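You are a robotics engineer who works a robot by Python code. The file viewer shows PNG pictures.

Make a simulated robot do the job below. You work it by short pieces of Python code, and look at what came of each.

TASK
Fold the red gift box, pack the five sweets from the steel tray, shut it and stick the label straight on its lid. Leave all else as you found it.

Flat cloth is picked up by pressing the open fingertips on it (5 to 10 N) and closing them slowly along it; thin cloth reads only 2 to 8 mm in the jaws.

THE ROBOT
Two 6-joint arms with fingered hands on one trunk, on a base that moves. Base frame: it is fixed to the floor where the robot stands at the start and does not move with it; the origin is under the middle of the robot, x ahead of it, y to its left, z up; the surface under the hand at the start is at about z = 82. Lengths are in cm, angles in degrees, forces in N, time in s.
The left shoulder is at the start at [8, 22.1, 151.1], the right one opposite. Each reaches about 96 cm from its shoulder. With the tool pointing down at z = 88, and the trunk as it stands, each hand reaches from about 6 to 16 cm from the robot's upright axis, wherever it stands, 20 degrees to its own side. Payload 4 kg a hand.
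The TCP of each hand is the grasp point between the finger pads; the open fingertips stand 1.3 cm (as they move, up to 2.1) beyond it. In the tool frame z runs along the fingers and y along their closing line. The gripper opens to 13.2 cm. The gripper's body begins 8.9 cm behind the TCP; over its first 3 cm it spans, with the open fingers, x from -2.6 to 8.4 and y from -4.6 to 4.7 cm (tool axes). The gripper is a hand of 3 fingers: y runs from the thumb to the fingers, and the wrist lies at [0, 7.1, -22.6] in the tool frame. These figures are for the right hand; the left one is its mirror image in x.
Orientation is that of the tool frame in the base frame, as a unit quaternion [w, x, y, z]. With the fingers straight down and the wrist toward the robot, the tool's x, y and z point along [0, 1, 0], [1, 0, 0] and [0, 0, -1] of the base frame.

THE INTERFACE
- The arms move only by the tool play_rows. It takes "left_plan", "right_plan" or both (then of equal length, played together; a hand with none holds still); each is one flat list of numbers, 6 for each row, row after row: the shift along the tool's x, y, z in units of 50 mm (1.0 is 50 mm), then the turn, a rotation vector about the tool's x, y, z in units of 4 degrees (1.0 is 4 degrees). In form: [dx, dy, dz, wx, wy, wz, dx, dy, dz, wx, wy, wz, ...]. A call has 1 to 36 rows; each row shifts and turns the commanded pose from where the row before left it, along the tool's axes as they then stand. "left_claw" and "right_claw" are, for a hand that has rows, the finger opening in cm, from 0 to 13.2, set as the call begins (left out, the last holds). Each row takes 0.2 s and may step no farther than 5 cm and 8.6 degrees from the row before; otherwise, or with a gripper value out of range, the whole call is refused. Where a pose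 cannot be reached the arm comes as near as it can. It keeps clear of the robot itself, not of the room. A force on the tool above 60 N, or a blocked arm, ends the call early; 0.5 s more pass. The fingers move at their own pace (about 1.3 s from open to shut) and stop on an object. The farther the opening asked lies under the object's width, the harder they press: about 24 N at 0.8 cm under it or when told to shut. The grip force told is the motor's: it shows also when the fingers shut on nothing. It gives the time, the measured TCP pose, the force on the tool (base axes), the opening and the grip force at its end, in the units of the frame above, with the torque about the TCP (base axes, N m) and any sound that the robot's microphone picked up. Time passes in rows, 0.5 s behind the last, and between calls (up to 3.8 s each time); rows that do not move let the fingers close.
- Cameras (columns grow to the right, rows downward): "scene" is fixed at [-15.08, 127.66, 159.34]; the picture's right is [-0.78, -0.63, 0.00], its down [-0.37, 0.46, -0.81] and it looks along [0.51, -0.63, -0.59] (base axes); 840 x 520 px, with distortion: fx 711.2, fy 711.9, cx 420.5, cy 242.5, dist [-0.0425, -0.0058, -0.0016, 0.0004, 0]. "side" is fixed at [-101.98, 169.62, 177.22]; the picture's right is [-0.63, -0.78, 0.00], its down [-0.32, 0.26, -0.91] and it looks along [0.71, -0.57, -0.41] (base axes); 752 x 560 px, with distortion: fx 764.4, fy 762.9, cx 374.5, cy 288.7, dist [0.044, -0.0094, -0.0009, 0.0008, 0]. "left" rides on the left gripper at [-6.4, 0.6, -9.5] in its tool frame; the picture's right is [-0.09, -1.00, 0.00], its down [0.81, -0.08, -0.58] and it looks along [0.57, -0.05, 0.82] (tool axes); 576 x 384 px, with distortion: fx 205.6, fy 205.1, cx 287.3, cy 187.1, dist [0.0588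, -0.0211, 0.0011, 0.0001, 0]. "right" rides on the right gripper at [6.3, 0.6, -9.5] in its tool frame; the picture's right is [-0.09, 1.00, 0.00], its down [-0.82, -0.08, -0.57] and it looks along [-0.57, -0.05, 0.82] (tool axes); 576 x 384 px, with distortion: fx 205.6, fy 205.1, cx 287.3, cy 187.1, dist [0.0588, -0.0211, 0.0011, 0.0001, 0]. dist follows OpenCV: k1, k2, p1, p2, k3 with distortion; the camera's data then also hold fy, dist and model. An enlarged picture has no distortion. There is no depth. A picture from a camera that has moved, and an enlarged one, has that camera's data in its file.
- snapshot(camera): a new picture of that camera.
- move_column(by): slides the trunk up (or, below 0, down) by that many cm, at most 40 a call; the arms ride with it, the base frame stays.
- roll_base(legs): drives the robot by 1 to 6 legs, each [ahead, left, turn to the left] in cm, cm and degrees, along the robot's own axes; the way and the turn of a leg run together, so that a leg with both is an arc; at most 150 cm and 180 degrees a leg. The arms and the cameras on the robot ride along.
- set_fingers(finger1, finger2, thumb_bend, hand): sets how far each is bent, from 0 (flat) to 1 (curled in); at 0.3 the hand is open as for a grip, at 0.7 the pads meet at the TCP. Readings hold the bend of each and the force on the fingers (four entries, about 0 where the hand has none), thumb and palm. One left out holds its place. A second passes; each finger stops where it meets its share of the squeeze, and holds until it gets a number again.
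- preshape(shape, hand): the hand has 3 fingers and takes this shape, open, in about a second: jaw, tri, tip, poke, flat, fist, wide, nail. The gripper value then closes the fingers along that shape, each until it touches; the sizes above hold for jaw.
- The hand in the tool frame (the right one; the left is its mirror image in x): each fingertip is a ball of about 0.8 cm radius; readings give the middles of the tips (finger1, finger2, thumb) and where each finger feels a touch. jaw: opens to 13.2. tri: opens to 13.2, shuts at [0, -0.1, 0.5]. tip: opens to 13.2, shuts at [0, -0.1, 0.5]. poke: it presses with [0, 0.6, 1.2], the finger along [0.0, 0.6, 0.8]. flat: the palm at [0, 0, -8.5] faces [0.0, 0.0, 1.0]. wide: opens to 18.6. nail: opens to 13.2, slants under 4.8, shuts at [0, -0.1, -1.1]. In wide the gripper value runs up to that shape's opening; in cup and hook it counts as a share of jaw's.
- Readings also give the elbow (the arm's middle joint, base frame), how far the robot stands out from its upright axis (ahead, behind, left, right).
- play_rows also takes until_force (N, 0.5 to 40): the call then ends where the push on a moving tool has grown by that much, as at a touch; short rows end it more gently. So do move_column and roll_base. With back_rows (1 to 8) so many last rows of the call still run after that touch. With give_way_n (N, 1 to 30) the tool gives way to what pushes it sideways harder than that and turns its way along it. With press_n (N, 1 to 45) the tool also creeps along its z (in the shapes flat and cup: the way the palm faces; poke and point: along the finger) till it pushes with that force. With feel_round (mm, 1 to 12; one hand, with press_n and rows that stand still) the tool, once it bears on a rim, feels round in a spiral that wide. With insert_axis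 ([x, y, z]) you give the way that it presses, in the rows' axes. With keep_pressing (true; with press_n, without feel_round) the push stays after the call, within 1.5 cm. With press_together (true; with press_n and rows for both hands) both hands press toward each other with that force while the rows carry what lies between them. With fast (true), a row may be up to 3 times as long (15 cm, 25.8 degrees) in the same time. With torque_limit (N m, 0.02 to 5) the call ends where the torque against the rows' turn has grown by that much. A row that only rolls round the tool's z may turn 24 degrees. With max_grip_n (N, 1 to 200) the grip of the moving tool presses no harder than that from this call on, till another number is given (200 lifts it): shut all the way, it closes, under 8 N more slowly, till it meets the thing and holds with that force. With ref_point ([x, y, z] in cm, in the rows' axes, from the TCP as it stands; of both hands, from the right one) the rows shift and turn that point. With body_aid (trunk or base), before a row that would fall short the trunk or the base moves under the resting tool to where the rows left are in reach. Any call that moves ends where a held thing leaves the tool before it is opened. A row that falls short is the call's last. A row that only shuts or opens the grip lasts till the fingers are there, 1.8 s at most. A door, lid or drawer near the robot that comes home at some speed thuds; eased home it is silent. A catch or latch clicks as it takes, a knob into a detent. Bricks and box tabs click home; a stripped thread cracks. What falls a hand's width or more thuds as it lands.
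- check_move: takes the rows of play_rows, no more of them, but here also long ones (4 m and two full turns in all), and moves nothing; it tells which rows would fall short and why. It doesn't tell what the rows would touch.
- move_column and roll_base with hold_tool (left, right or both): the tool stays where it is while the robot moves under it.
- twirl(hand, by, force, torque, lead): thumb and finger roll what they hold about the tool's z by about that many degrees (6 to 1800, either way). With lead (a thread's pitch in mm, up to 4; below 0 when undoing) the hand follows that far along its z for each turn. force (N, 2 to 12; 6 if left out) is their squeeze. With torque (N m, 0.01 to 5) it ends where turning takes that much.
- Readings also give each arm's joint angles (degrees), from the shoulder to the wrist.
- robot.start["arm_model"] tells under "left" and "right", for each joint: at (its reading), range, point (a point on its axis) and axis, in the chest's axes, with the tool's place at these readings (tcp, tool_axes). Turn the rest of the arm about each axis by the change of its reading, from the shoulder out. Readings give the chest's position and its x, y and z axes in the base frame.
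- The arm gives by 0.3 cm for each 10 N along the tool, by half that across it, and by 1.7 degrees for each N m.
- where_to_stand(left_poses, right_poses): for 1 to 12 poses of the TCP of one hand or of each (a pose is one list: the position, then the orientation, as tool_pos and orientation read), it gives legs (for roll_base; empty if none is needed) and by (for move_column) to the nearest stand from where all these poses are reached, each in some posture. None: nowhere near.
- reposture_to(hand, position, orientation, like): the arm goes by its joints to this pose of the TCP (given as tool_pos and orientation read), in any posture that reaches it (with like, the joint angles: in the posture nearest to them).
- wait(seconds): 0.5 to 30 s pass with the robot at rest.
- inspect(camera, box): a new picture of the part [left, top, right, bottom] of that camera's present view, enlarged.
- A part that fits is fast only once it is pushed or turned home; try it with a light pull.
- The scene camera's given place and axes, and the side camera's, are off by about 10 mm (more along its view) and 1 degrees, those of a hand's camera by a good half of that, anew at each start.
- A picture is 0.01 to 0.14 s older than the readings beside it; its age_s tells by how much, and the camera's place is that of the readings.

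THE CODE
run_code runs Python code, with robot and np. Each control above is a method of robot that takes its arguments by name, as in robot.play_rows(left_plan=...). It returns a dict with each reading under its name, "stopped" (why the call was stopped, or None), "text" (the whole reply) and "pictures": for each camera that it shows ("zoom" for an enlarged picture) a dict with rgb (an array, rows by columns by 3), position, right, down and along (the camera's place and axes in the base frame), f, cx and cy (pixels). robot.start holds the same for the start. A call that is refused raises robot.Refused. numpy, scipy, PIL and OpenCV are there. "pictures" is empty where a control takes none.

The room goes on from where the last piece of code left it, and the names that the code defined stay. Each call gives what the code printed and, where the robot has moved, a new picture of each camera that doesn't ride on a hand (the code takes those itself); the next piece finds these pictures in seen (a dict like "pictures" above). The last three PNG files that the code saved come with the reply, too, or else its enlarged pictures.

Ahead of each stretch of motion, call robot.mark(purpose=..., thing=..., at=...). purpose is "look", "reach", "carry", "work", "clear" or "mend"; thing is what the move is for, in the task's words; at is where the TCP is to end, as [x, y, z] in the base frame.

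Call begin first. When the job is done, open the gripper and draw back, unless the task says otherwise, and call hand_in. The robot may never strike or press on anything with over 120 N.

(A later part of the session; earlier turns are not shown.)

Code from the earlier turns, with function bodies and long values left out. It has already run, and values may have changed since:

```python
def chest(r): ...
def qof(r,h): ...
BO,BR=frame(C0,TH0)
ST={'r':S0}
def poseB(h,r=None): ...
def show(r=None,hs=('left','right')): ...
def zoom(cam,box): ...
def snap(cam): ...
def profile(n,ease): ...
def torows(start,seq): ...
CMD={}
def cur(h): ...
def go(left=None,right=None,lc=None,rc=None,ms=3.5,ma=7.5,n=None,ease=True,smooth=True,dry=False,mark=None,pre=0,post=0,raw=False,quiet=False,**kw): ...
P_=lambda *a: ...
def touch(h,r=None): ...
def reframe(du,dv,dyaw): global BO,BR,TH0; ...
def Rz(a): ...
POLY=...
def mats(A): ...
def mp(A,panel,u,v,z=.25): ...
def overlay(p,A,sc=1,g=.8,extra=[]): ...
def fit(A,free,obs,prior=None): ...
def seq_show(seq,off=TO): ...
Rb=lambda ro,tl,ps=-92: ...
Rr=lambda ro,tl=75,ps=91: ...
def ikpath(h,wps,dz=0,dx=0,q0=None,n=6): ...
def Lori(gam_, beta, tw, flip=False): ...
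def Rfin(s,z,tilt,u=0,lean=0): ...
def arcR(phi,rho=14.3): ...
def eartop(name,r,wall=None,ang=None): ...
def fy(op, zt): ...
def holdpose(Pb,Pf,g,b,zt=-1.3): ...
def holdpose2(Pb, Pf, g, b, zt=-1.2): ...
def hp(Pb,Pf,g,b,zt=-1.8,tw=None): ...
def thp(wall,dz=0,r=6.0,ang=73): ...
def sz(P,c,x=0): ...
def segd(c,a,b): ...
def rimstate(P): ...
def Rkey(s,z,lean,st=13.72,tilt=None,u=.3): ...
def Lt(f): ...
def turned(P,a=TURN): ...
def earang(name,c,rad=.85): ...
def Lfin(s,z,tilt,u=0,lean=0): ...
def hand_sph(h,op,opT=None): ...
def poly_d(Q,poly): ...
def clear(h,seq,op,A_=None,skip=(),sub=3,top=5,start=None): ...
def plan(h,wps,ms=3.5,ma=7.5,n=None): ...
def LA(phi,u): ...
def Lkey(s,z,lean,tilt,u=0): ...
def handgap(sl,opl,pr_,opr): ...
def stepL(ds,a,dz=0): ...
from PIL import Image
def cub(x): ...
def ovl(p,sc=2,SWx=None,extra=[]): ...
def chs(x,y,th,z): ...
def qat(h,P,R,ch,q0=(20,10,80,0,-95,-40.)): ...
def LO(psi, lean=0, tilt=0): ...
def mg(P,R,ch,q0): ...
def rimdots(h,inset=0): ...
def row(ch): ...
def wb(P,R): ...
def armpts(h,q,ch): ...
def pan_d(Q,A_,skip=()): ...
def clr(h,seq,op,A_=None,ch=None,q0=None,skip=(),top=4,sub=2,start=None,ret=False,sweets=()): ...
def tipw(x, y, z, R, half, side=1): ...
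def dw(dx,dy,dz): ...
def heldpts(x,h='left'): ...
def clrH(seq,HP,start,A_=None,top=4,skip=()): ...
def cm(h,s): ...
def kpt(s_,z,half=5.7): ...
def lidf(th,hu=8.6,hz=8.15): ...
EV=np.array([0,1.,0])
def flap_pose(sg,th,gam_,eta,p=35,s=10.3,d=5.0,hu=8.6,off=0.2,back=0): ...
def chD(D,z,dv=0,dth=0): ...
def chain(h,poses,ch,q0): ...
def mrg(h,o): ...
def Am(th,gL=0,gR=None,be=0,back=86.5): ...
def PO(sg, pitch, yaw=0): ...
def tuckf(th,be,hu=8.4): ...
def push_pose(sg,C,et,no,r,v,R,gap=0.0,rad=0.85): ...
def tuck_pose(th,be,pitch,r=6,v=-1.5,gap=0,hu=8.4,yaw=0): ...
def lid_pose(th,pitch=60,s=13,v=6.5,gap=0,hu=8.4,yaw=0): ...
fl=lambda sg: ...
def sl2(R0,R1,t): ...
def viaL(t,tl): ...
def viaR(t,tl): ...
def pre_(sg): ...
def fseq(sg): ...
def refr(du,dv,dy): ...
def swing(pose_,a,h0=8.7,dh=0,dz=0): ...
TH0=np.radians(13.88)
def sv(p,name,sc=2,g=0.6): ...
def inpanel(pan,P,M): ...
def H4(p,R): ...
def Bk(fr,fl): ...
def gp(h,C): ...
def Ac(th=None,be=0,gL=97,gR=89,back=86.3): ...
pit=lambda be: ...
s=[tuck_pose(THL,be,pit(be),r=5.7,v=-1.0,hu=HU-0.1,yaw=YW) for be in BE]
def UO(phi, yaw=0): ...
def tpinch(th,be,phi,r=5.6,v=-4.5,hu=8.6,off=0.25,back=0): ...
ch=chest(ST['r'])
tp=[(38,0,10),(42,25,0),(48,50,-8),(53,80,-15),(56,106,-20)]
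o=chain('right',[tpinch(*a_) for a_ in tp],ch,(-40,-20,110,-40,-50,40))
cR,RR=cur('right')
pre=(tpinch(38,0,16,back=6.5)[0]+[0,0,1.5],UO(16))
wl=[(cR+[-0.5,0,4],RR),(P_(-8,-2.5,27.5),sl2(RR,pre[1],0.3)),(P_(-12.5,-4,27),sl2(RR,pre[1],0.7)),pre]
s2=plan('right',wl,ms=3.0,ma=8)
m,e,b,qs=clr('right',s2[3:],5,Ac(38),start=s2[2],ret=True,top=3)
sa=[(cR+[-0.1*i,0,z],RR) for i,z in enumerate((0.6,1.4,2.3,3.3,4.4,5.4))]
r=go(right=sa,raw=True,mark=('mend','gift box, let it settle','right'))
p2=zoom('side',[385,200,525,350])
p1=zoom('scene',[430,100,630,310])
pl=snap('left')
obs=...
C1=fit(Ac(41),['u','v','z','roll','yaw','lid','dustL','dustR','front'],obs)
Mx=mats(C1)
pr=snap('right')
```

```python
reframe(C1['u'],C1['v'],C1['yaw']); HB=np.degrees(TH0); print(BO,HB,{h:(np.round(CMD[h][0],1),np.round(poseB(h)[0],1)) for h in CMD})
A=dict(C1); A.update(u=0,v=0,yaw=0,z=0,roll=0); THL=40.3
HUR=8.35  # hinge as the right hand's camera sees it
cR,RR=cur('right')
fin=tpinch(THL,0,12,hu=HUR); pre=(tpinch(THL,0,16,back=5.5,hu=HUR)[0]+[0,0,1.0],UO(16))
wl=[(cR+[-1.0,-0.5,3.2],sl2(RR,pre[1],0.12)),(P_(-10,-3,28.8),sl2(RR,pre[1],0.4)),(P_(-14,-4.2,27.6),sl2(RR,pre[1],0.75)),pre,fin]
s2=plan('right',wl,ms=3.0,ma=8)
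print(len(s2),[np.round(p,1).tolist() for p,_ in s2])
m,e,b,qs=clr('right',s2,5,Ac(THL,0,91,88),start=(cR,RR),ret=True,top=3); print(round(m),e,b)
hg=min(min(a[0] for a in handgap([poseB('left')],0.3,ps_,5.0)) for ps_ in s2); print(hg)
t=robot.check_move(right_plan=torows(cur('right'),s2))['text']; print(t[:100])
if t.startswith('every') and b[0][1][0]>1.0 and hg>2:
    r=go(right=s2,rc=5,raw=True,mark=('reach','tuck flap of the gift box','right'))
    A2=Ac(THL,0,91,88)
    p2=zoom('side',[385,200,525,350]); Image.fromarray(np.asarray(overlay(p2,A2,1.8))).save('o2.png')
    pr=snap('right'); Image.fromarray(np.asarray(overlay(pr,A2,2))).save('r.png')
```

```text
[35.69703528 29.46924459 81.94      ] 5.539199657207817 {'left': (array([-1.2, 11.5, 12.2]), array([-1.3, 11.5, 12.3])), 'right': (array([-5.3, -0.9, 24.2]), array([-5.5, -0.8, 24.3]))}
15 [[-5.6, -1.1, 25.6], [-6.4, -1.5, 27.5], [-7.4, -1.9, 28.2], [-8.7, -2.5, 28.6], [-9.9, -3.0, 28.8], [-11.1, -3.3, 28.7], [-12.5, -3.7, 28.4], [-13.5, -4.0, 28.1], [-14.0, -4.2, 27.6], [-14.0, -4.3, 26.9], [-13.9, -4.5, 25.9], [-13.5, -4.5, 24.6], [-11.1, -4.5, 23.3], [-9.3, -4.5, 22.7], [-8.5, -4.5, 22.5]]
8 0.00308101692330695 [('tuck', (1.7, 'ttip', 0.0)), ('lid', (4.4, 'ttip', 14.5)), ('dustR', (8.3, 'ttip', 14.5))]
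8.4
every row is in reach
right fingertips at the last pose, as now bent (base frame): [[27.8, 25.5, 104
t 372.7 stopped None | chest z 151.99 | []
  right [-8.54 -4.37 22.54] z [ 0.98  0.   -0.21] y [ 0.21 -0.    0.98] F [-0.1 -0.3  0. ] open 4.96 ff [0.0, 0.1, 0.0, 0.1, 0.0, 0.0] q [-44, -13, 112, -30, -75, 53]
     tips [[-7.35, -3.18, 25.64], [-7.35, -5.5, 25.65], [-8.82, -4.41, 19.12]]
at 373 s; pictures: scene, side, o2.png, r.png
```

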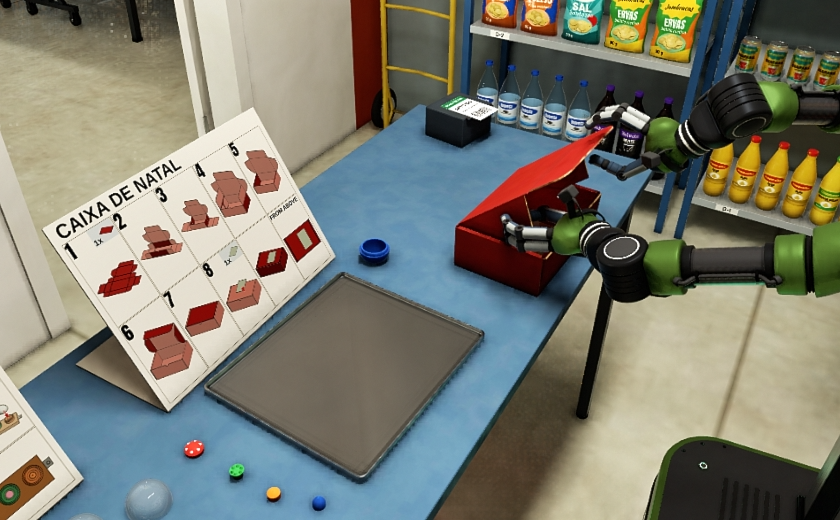

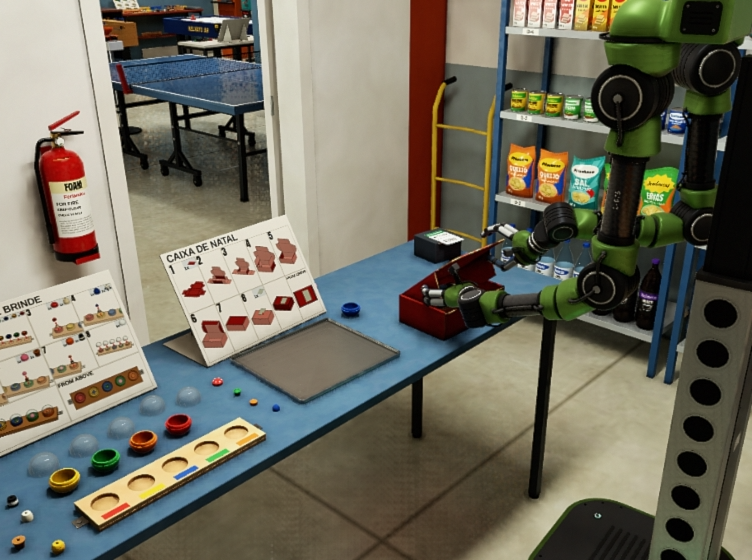

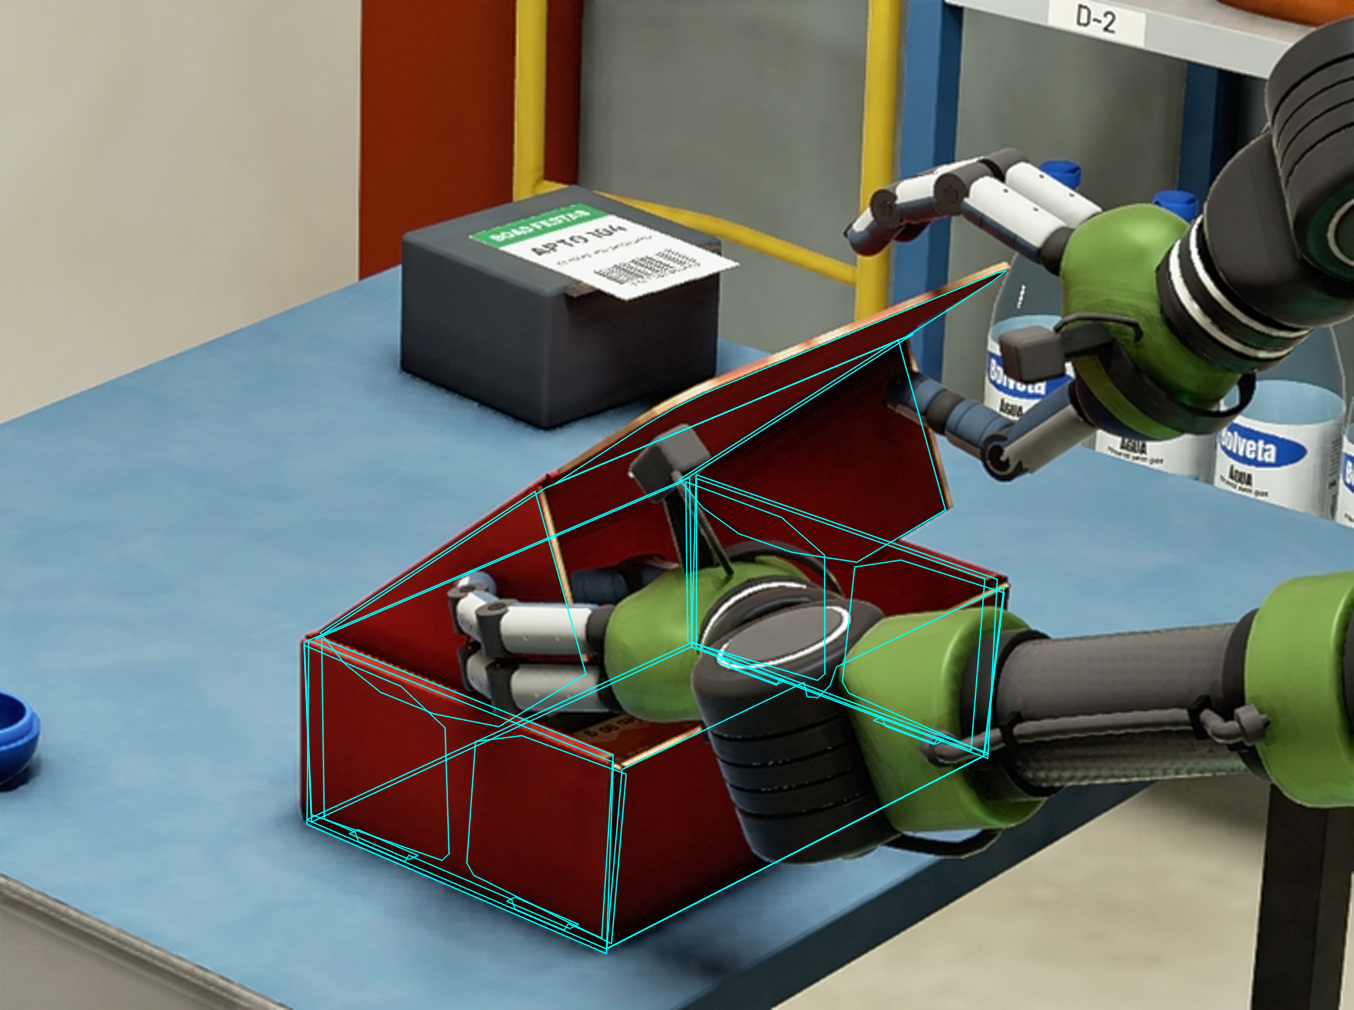

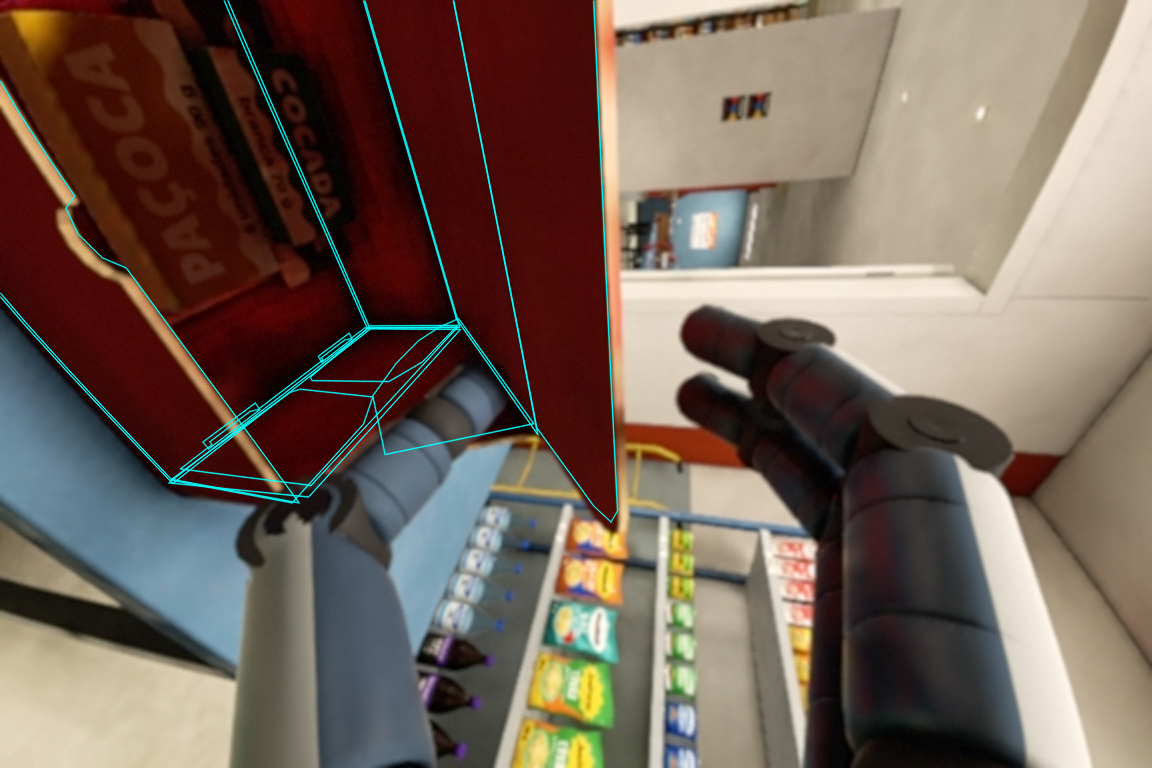

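```python
import inspect as _i
show()
ps=zoom('side',[385,200,525,350]); pc=zoom('scene',[430,100,630,310])
pl=snap('left'); pr=snap('right')
a=overlay(ps,A,1.4); b=overlay(pc,A,1.4)
hh=min(a.shape[0],b.shape[0])
Image.fromarray(np.hstack([a[:hh],b[:hh]])).save('a.png')
Image.fromarray(np.vstack([overlay(pl,A,1.6),overlay(pr,A,1.6)])).save('b.png')
sv(snap('scene'),'c.png',1.5,.8)
print(HUR,THL)
```

```text
t 372.7 stopped None | chest z 151.99 | []
  left [-1.37 11.53 12.25] z [ 0.97 -0.04 -0.23] y [ 0.03  1.   -0.07] F [0.2 0.8 0.7] open 0.17 ff [3.3, 8.0, 0.0, 0.0, 10.6, 0.0] q [-1, -6, 76, 97, -49, -8]
     tips [[-0.67, 12.32, 13.26], [-1.23, 12.2, 10.92], [-1.01, 10.73, 12.17]]
  right [-8.54 -4.37 22.54] z [ 0.98  0.   -0.21] y [ 0.21 -0.    0.98] F [-0.1 -0.3  0. ] open 4.96 ff [0.0, 0.1, 0.0, 0.1, 0.0, 0.0] q [-44, -13, 112, -30, -75, 53]
     tips [[-7.35, -3.18, 25.64], [-7.35, -5.5, 25.65], [-8.82, -4.41, 19.12]]
8.35 40.3
at 373 s; pictures: b.png, c.png
```

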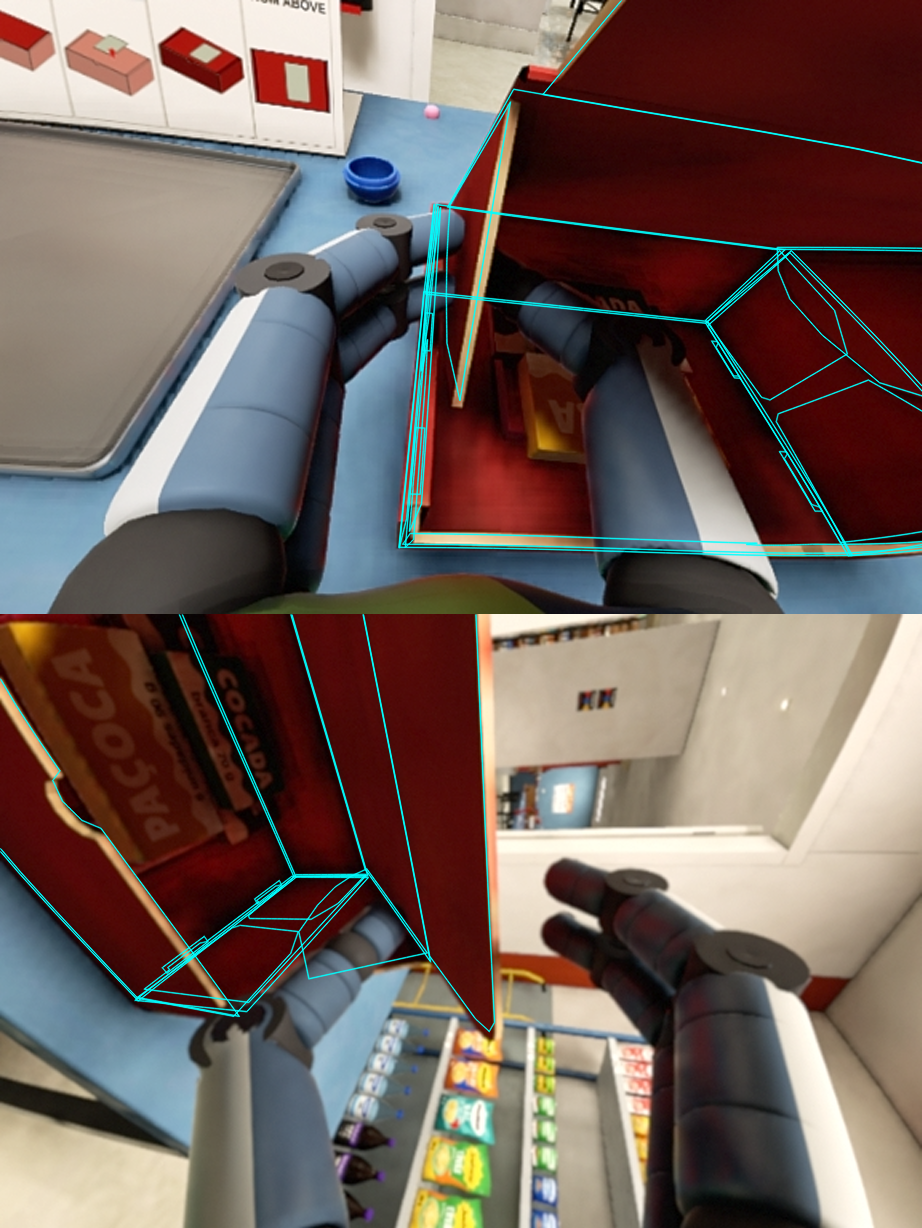

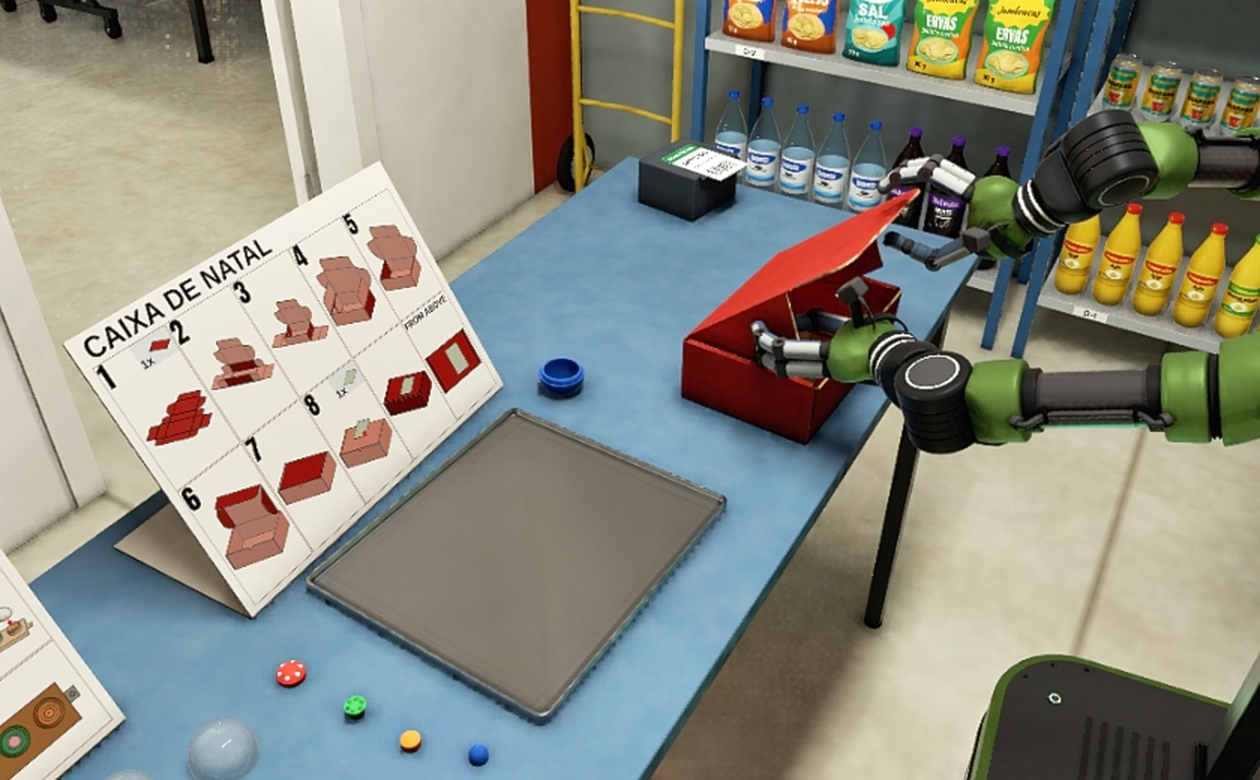

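```python
p0=cur('right')
r=go(right=[p0]*7,rc=0,raw=True,mark=('reach','tuck flap of the lid','right'))
show(r,['left'])
ps=zoom('side',[385,200,525,350]); pc=zoom('scene',[430,100,630,310])
pl=snap('left'); pr=snap('right')
a=overlay(ps,A,1.4); b=overlay(pc,A,1.4)
hh=min(a.shape[0],b.shape[0])
Image.fromarray(np.vstack([overlay(pl,A,1.6),overlay(pr,A,1.6)])).save('b.png')
Image.fromarray(np.hstack([a[:hh],b[:hh]])).save('a.png')
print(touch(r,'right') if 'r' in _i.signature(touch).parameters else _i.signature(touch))
```

```text
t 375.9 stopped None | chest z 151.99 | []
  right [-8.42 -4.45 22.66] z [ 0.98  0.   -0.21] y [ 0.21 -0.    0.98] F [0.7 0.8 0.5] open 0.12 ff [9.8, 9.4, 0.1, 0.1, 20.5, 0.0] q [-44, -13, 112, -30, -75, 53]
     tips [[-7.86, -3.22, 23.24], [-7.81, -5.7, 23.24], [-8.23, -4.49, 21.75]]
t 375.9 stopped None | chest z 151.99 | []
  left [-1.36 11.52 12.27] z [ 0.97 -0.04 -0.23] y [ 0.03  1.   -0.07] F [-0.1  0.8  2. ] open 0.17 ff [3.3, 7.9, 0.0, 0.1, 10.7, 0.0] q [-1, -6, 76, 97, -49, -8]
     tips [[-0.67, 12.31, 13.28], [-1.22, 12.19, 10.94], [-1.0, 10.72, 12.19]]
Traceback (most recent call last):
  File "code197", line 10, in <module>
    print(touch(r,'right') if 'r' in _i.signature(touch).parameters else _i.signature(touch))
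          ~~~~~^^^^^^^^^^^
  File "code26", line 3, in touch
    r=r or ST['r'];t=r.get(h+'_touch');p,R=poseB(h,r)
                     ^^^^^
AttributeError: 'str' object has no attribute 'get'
at 376 s; pictures: scene, side, b.png
```

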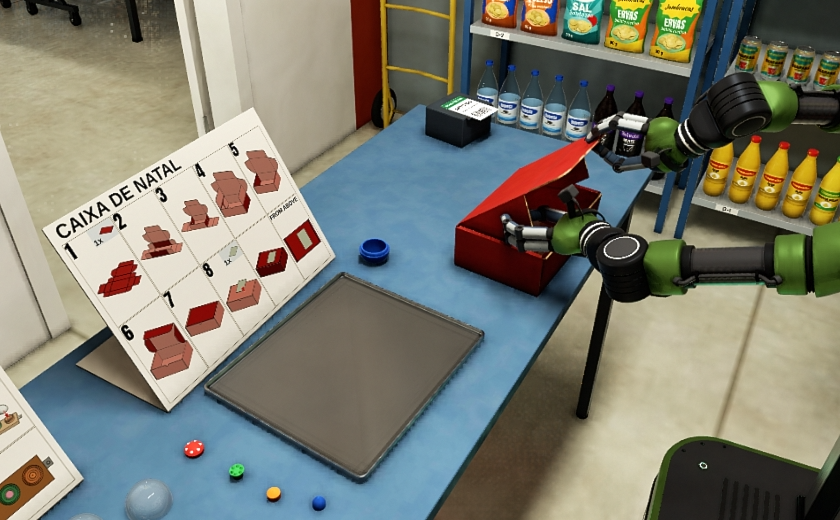

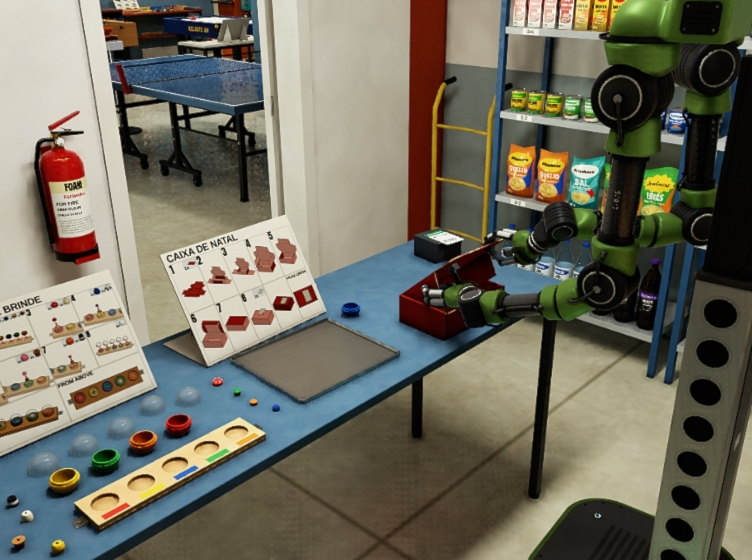

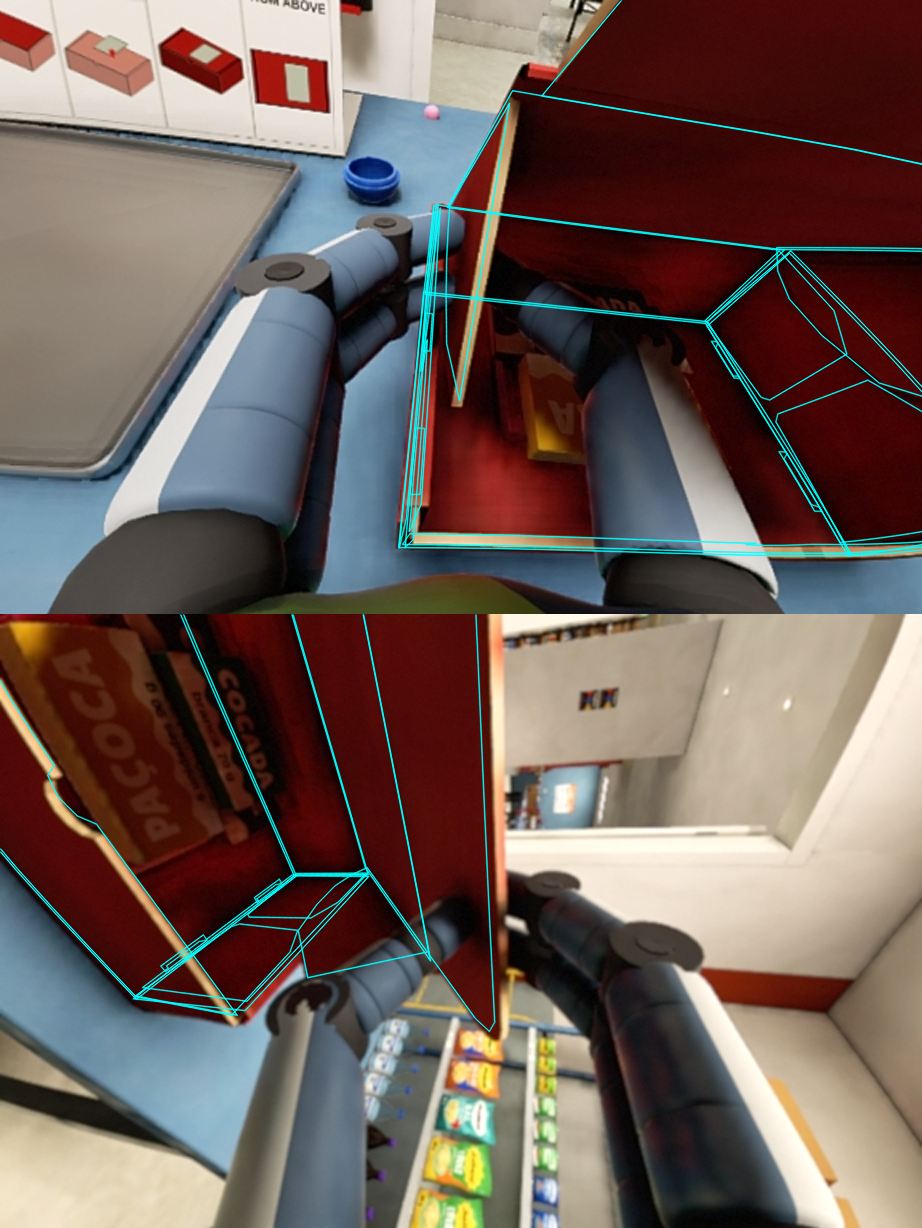

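```python
print({k:POLY[k] for k in('dustL','tuck','lid')})
print(touch('right'))
# dust flap overlap with side wall vs theta
for th in (40,50,56,60,65):
    M=mats(Ac(th))['dustL']; P=np.array([(M@[u,v,0,1])[:3] for u,v in POLY['dustL']]); print(th,P.round(1).tolist())
# R fold path with lead
key=[(40.3,0,12),(41,3,0),(46,20,-10),(52,40,-20),(55,60,-22),(56,80,-22),(56,106,-20)]
q0=qof(ST['r'],'right')
for k in key:
    ps_=tpinch(*k,hu=HUR)
    m,e,b,qs=clr('right',[ps_],0.2,A_=Ac(k[0],k[1]),q0=q0,skip=('tuck',),ret=True); q0=qs[-1]
    print(k,ps_[0].round(1),'marg',round(m),'err',round(e,2),q0.round().astype(int).tolist(),b[:3])
for th in (56,40,24,0):
  for pit in (60,75,90):
    ps_=lid_pose(th,pit,13,7,0)
    m,e,b,qs=clr('left',[ps_],0,A_=Ac(th,100),ret=True)
    print(th,pit,ps_[0].round(1),'marg',round(m),'err',round(e,2),qs[-1].round().astype(int).tolist(),b[:2])
```

```text
{'dustL': [(16.5, 11.6), (16.9, 13.2), (18, 15), (20.2, 16.9), (23.2, 18.7), (29, 18.7), (31.4, 11.6)], 'tuck': [(32.15, -11.1), (37.8, -10.95), (39.1, -10.4), (39.6, -9.2), (39.6, 9.2), (39.1, 10.4), (37.8, 10.95), (32.15, 11.1)], 'lid': [(16.2, -11.6), (32.15, -11.6), (32.15, 11.6), (16.2, 11.6)]}
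[([-8.08, -3.25, 22.82], [-0.22, -0.03, -0.41]), ([-8.12, -5.58, 22.77], [-0.32, 0.12, -0.47]), ([-7.89, -4.35, 22.27], [0.34, 0.14, 0.52])]
40 [[8.4, 11.7, 8.3], [7.1, 11.5, 7.4], [5.1, 11.3, 6.7], [2.2, 11.1, 6.7], [-1.2, 10.9, 7.2], [-5.7, 10.9, 11.0], [-3.0, 11.7, 17.9]]
50 [[8.5, 11.7, 8.4], [7.0, 11.5, 7.7], [4.9, 11.3, 7.4], [2.1, 11.1, 7.8], [-1.2, 10.9, 9.0], [-5.0, 10.9, 13.4], [-1.1, 11.7, 19.8]]
56 [[8.5, 11.7, 8.4], [6.9, 11.5, 7.8], [4.9, 11.3, 7.8], [2.1, 11.1, 8.5], [-1.1, 10.9, 10.0], [-4.3, 10.9, 14.8], [0.2, 11.7, 20.8]]
60 [[8.5, 11.7, 8.4], [6.9, 11.5, 8.0], [4.8, 11.3, 8.0], [2.1, 11.1, 9.0], [-0.9, 10.9, 10.7], [-3.8, 10.9, 15.7], [1.1, 11.7, 21.3]]
65 [[8.5, 11.7, 8.4], [6.9, 11.5, 8.1], [4.8, 11.3, 8.4], [2.2, 11.1, 9.6], [-0.7, 10.9, 11.5], [-3.1, 10.9, 16.8], [2.2, 11.7, 21.9]]
(40.3, 0, 12) [-8.5 -4.5 22.5] marg 11 err 0.0 [-43, -12, 111, -30, -75, 53] [('lid', (4.7, 'ttip', 0.0)), ('dustR', (8.4, 'ftip', 0.0)), ('front', (10.7, 'tprox', 0.0))]
(41, 3, 0) [-8.6 -4.5 22.3] marg 9 err 0.0 [-47, -14, 104, -44, -64, 65] [('lid', (4.6, 'ttip', 0.0)), ('dustR', (8.5, 'ttip', 0.0)), ('front', (9.4, 'tprox', 0.0))]
(46, 20, -10) [-8.3 -4.5 22.3] marg 10 err 0.0 [-47, -13, 97, -58, -57, 77] [('lid', (4.7, 'ttip', 0.0)), ('front', (8.3, 'tprox', 0.0)), ('dustR', (8.5, 'ttip', 0.0))]
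(52, 40, -20) [-7.5 -4.5 22. ] marg 12 err 0.0 [-46, -11, 87, -75, -53, 92] [('lid', (4.7, 'ttip', 0.0)), ('front', (7.1, 'tprox', 0.0)), ('dustR', (7.8, 'tmid', 0.0))]
(55, 60, -22) [-6.9 -4.5 20.8] marg 14 err 0.0 [-45, -9, 82, -80, -51, 97] [('lid', (4.8, 'ttip', 0.0)), ('front', (5.8, 'tprox', 0.0)), ('dustR', (7.1, 'tmid', 0.0))]
(56, 80, -22) [-6.2 -4.5 19.2] marg 16 err 0.0 [-44, -7, 78, -83, -50, 101] [('front', (4.1, 'tprox', 0.0)), ('lid', (5.0, 'ttip', 0.0)), ('dustR', (6.5, 'tmid', 0.0))]
(56, 106, -20) [-4.7 -4.5 17.2] marg 18 err 0.0 [-42, -5, 73, -83, -47, 102] [('front', (2.1, 'tprox', 0.0)), ('lid', (4.4, 'ftip', 0.0)), ('dustR', (5.4, 'ftip', 0.0))]
56 60 [ 2.8  7.  20.5] marg 35 err 0.01 [-10, 12, 93, 40, -78, 82] [('lid', (-0.2, 'fmid', 0.0)), ('tuck', (-0.1, 'fmid', 0.0))]
56 75 [ 3.   7.  20.3] marg 26 err 0.0 [-10, 22, 84, 40, -89, 91] [('lid', (-0.2, 'ftip', 0.0)), ('tuck', (0.7, 'fmid', 0.0))]
56 90 [ 3.1  7.  20. ] marg 18 err 0.0 [-10, 32, 68, 40, -97, 98] [('lid', (-0.2, 'ftip', 0.0)), ('tuck', (1.1, 'fmid', 0.0))]
40 60 [-0.1  7.  18.3] marg 31 err 0.0 [-10, 8, 96, 40, -76, 81] [('lid', (-0.2, 'ftip', 0.0)), ('tuck', (0.7, 'fmid', 0.0))]
40 75 [ 0.1  7.  18. ] marg 27 err 0.0 [-10, 17, 87, 40, -88, 91] [('lid', (-0.2, 'ftip', 0.0)), ('tuck', (1.2, 'fmid', 0.0))]
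40 90 [ 0.3  7.  17.8] marg 19 err 0.0 [-10, 27, 73, 40, -96, 97] [('lid', (-0.1, 'ftip', 0.0)), ('tuck', (1.6, 'ftip', 0.0))]
24 60 [-2.3  7.  15.4] marg 27 err 0.0 [-10, 4, 96, 41, -73, 78] [('lid', (-0.1, 'ftip', 0.0)), ('tuck', (1.2, 'fmid', 0.0))]
24 75 [-2.   7.  15.1] marg 30 err 0.0 [-10, 13, 88, 40, -85, 89] [('lid', (-0.1, 'ftip', 0.0)), ('tuck', (1.6, 'ftip', 0.0))]
24 90 [-1.9  7.  14.8] marg 21 err 0.0 [-10, 23, 74, 40, -94, 96] [('lid', (-0.1, 'ftip', 0.0)), ('tuck', (1.8, 'ftip', 0.0))]
0 60 [-3.8  7.  10.2] marg 25 err 0.0 [-10, 2, 90, 43, -67, 72] [('lid', (0.0, 'ftip', 0.0)), ('tuck', (1.8, 'ftip', 0.0))]
0 75 [-3.6  7.   9.9] marg 33 err 0.0 [-10, 10, 82, 40, -79, 83] [('lid', (0.0, 'ftip', 0.0)), ('tuck', (1.9, 'ftip', 0.0))]
0 90 [-3.4  7.   9.6] marg 26 err 0.0 [-10, 20, 69, 40, -89, 91] [('lid', (0.0, 'ftip', 0.0)), ('tuck', (1.9, 'ftip', 0.0))]
at 376 s; pictures: none, as the robot has not moved
```

```python
pL,RL=cur('left'); print(pL.round(2),RL[:,2].round(2))
hov=lid_pose(56,80,13,7,2.5); print(hov[0].round(1))
w1=[(pL-RL[:,2]*5,RL),(pL-RL[:,2]*9.5+np.array([0,1.5,0.3]),RL),(np.array([-11.5,19,18]),PO(1,25))]
sL1=plan('left',w1,ms=3.0)
for i in (0,len(sL1)//2,-1): print(sL1[i][0].round(1))
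clr('left',sL1,4,A_=Ac(40.3,0,91,87),start=cur('left'),top=5)
print(min(handgap(sL1,4,cur('right'),0.2)))
cm('left',sL1)
```

```text
[-1.21 11.53 12.16] [ 0.97 -0.04 -0.23]
[ 5.1  7.  21.6]
[-2.5 11.5 12.4]
[-11.   14.7  15.5]
[-11.5  19.   18. ]
left 8 marg 2 err 0.01 q [-1, -21, 75, 71, -68, -9] [17, -6, 106, 98, -50, 20] [('tuck', (1.7, 'cam', 0.0)), ('dustL', (1.7, 'ttip', 1.5)), ('outL', (2.0, 'ftip', 0.0)), ('lid', (2.3, 'ttip', 0.0)), ('inL', (2.4, 'ftip', 0.0))]
(7.2, 'body', 'cam')
check: every row is in reach | left fingertips at the last pose, as now bent (base frame): [[23.1, 48.0, 100.9], [22.1, 47.9, 98.7], [22.7, 46.5, 99.8]]
at 376 s; pictures: scene, side
```

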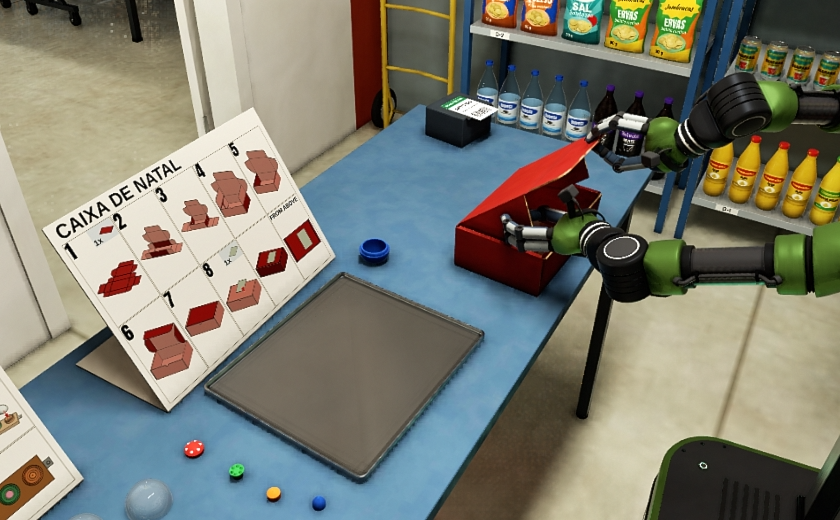

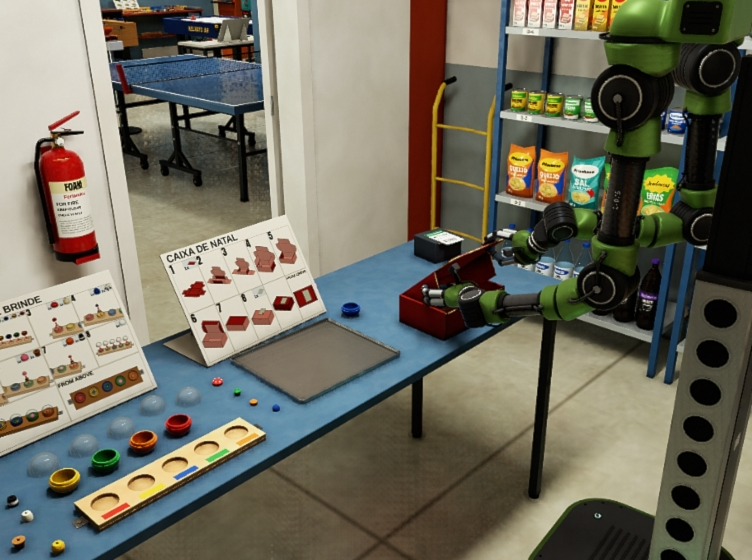

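```python
w1=[(pL-RL[:,2]*4.5,RL),(pL-RL[:,2]*8+np.array([0,1.0,0.0]),RL),(np.array([-8.5,20,17]),PO(1,32))]
sL1=plan('left',w1,ms=3.0)
m,e,b,qs=clr('left',sL1,3.2,A_=Ac(40.3,0,89,87),start=cur('left'),top=5,ret=True); print(m,e,b)
assert m>2 and e<0.1 and b[0][1][0]>0.8
r=go(left=sL1,lc=3.2,raw=True,pre=3,mark=('clear','dust flap of the lid','left'))
show(r,['right'])
pl=snap('left'); pr=snap('right')
Image.fromarray(np.vstack([overlay(pl,A,1.6),overlay(pr,A,1.6)])).save('b.png')
ps=zoom('side',[385,200,525,350]); pc=zoom('scene',[430,100,630,310])
a=overlay(ps,A,1.4); b=overlay(pc,A,1.4)
hh=min(a.shape[0],b.shape[0])
Image.fromarray(np.hstack([a[:hh],b[:hh]])).save('a.png')
```

```text
5.59076083173478 0.005731745011111438 [('dustL', (1.2, 'ftip', 0.0)), ('tuck', (1.7, 'cam', 0.0)), ('outL', (1.8, 'ftip', 0.0)), ('inL', (2.1, 'ftip', 0.0)), ('lid', (2.3, 'ttip', 0.0))]
t 379.8 stopped None | chest z 152.04 | []
  left [-8.87 19.85 16.91] z [ 0.85  0.   -0.53] y [-0.    1.    0.01] F [-0.   0.8  0.2] open 3.22 ff [0.1, 0.0, 0.0, 0.1, 0.1, 0.0] q [15, -15, 105, 64, -70, 31]
     tips [[-7.81, 22.18, 17.66], [-9.13, 22.15, 15.61], [-8.49, 17.34, 16.66]]
t 379.8 stopped None | chest z 152.04 | []
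  right [-8.44 -4.45 22.69] z [ 0.98  0.   -0.21] y [ 0.21 -0.    0.98] F [0.6 0.3 0.1] open 0.13 ff [11.0, 10.1, 0.0, 0.1, 21.4, 0.0] q [-44, -13, 112, -30, -75, 53]
     tips [[-7.88, -3.22, 23.27], [-7.83, -5.7, 23.27], [-8.24, -4.48, 21.78]]
at 380 s; pictures: scene, side, b.png
```

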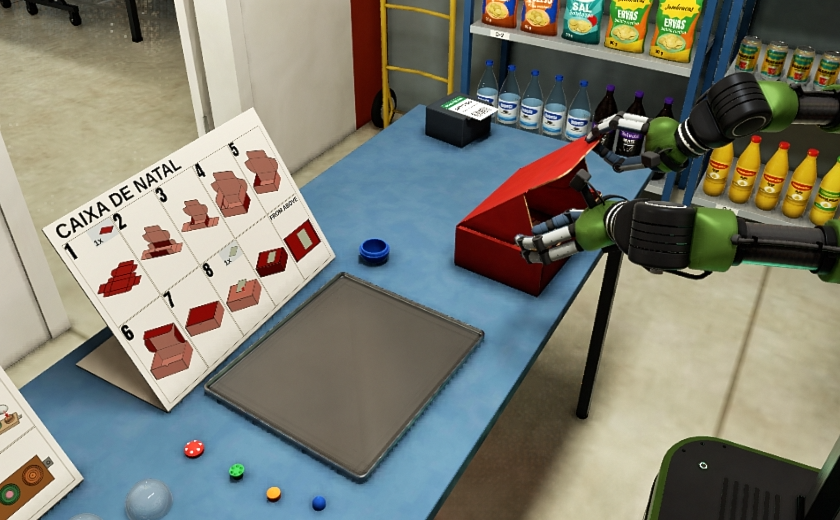

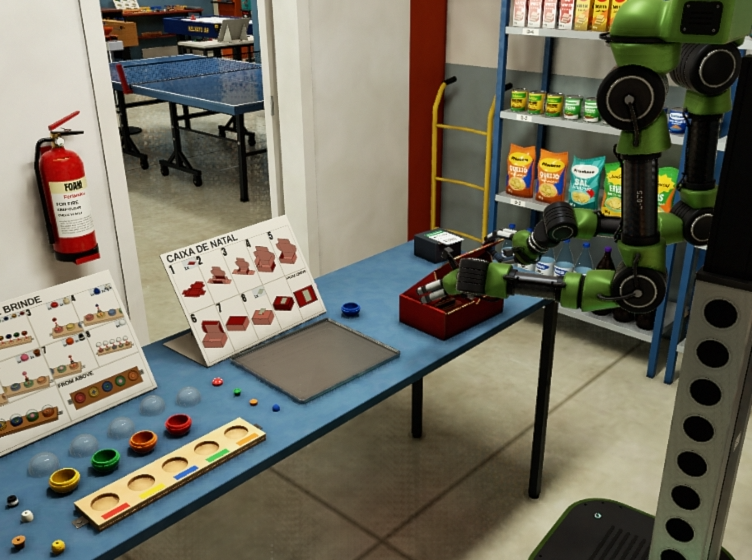

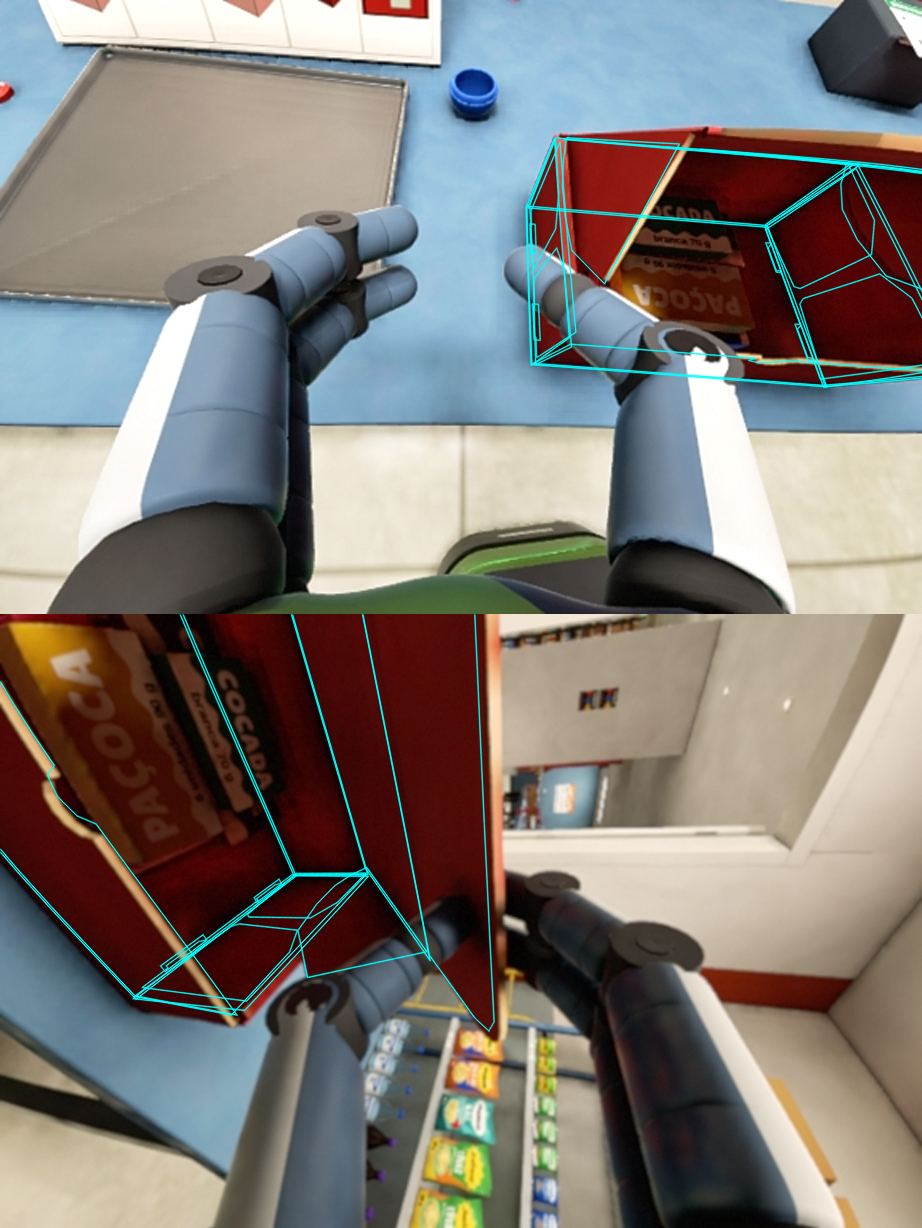

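```python
def foldseq(keys,n,hu=None,**kw):
    K=np.array(keys,float); d=np.r_[0,np.cumsum(np.abs(np.diff(K,axis=0))@np.array([1,.5,1]))]; d/=d[-1]
    fr=profile(n,True)[0]; KK=np.array([np.interp(fr,d,K[:,j]) for j in range(3)]).T
    return KK,[tpinch(*k,hu=HUR if hu is None else hu,**kw) for k in KK]
hov=lid_pose(56,80,13,7,3.0)
wl=[(np.array([-2,21,22.]),PO(1,52)),(np.array([5.5,17,24.5]),PO(1,72)),hov]
sL=plan('left',wl,ms=3.2); n=max(len(sL),14); sL=plan('left',wl,ms=3.2,n=n)
KK,sR=foldseq([(40.3,0,12),(41,3,0),(46,20,-10),(52,42,-19)],n)
print(n,KK.round(0).tolist())
ok=True; qL=qof(ST['r'],'left'); qR=qof(ST['r'],'right'); worst=[]
for k,a,b in zip(KK,sL,sR):
    Ak=Ac(k[0],k[1],92,88)
    m1,e1,b1,q1=clr('left',[a],1.5,A_=Ak,q0=qL,ret=True); qL=q1[-1]
    m2,e2,b2,q2=clr('right',[b],0.2,A_=Ak,q0=qR,skip=('tuck',),ret=True); qR=q2[-1]
    worst.append((round(m1),round(m2),round(max(e1,e2),2),b1[0][1][0],b2[0][1][0],handgap([a],1.5,b,0.2)[0][0]))
print(worst)
w=np.array(worst); print(sL[-1][0].round(1),sR[-1][0].round(1))
t=robot.check_move(left_plan=torows(cur('left'),sL),right_plan=torows(cur('right'),sR))['text']; print(t[:200])
if w[:,0].min()>3 and w[:,1].min()>3 and w[:,2].max()<.1 and w[:,3:].min()>1.5 and t.startswith('every row'):
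    r=go(left=sL,right=sR,lc=0,raw=True,mark=('work','tuck flap of the lid','right'))
    A1=Ac(52,42,92,88)
    pl=snap('left'); pr=snap('right')
    Image.fromarray(np.vstack([overlay(pl,A1,1.6),overlay(pr,A1,1.6)])).save('b.png')
    ps=zoom('side',[385,200,525,350]); pc=zoom('scene',[430,100,630,310])
    a=overlay(ps,A1,1.4); b=overlay(pc,A1,1.4)
    hh=min(a.shape[0],b.shape[0])
    Image.fromarray(np.hstack([a[:hh],b[:hh]])).save('a2.png')
    print(touch('right'))
```

```text
14 [[40.0, 1.0, 10.0], [41.0, 2.0, 6.0], [41.0, 3.0, 1.0], [42.0, 6.0, -2.0], [43.0, 9.0, -4.0], [44.0, 13.0, -6.0], [45.0, 17.0, -8.0], [46.0, 21.0, -10.0], [47.0, 25.0, -12.0], [49.0, 29.0, -14.0], [50.0, 34.0, -16.0], [51.0, 38.0, -17.0], [52.0, 41.0, -18.0], [52.0, 42.0, -19.0]]
[(11, 10, 0.0, 4.9, 4.7, 11.8), (15, 10, 0.0, 4.1, 4.7, 12.9), (20, 9, 0.0, 4.4, 4.7, 14.4), (26, 9, 0.0, 5.4, 4.6, 16.3), (25, 9, 0.0, 6.7, 4.6, 18.2), (23, 9, 0.0, 7.4, 4.6, 18.5), (21, 9, 0.0, 8.1, 4.7, 18.7), (19, 10, 0.0, 8.7, 4.7, 18.7), (18, 10, 0.0, 7.9, 4.7, 17.5), (19, 10, 0.0, 6.7, 4.7, 15.9), (20, 11, 0.0, 5.3, 4.7, 14.3), (21, 11, 0.0, 4.4, 4.7, 12.9), (22, 12, 0.0, 3.9, 4.7, 12.1), (23, 12, 0.01, 3.7, 4.7, 11.7)]
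[ 5.5  7.  21.8] [-7.5 -4.5 21.8]
every row is in reach
left fingertips at the last pose, as now bent (base frame): [[41.4, 39.3, 103.6], [39.1, 39.1, 103.1], [40.7, 34.4, 103.5]]
right fingertips at the last pose, as now bent (base f
t 383.9 stopped None | chest z 151.94 | []
  left [ 5.45  6.89 21.82] z [ 0.18  0.   -0.98] y [0. 1. 0.] F [ 0.6  0.  -0.7] open 0.01 ff [0.0, 0.1, 0.0, 0.1, 0.1, 0.0] q [-10, 28, 77, 40, -93, 95]
     tips [[6.64, 7.31, 21.61], [4.33, 7.14, 21.1], [5.49, 6.63, 21.64]]
  right [-7.48 -4.43 21.93] z [ 0.95 -0.    0.31] y [-0.31 -0.01  0.95] F [-1.4 -0.8  0.1] open 0.11 ff [13.6, 14.3, 0.1, 0.0, 29.3, 0.0] q [-47, -12, 90, -72, -53, 90]
     tips [[-7.3, -3.32, 22.89], [-7.16, -5.59, 22.87], [-6.85, -4.46, 21.24]]
[([-7.42, -3.33, 22.43], [-0.12, -0.01, -0.46]), ([-7.48, -5.59, 22.37], [-0.32, 0.0, -0.51]), ([-6.33, -4.32, 21.72], [0.53, 0.14, 0.48])]
at 386 s; pictures: scene, side, b.png
```

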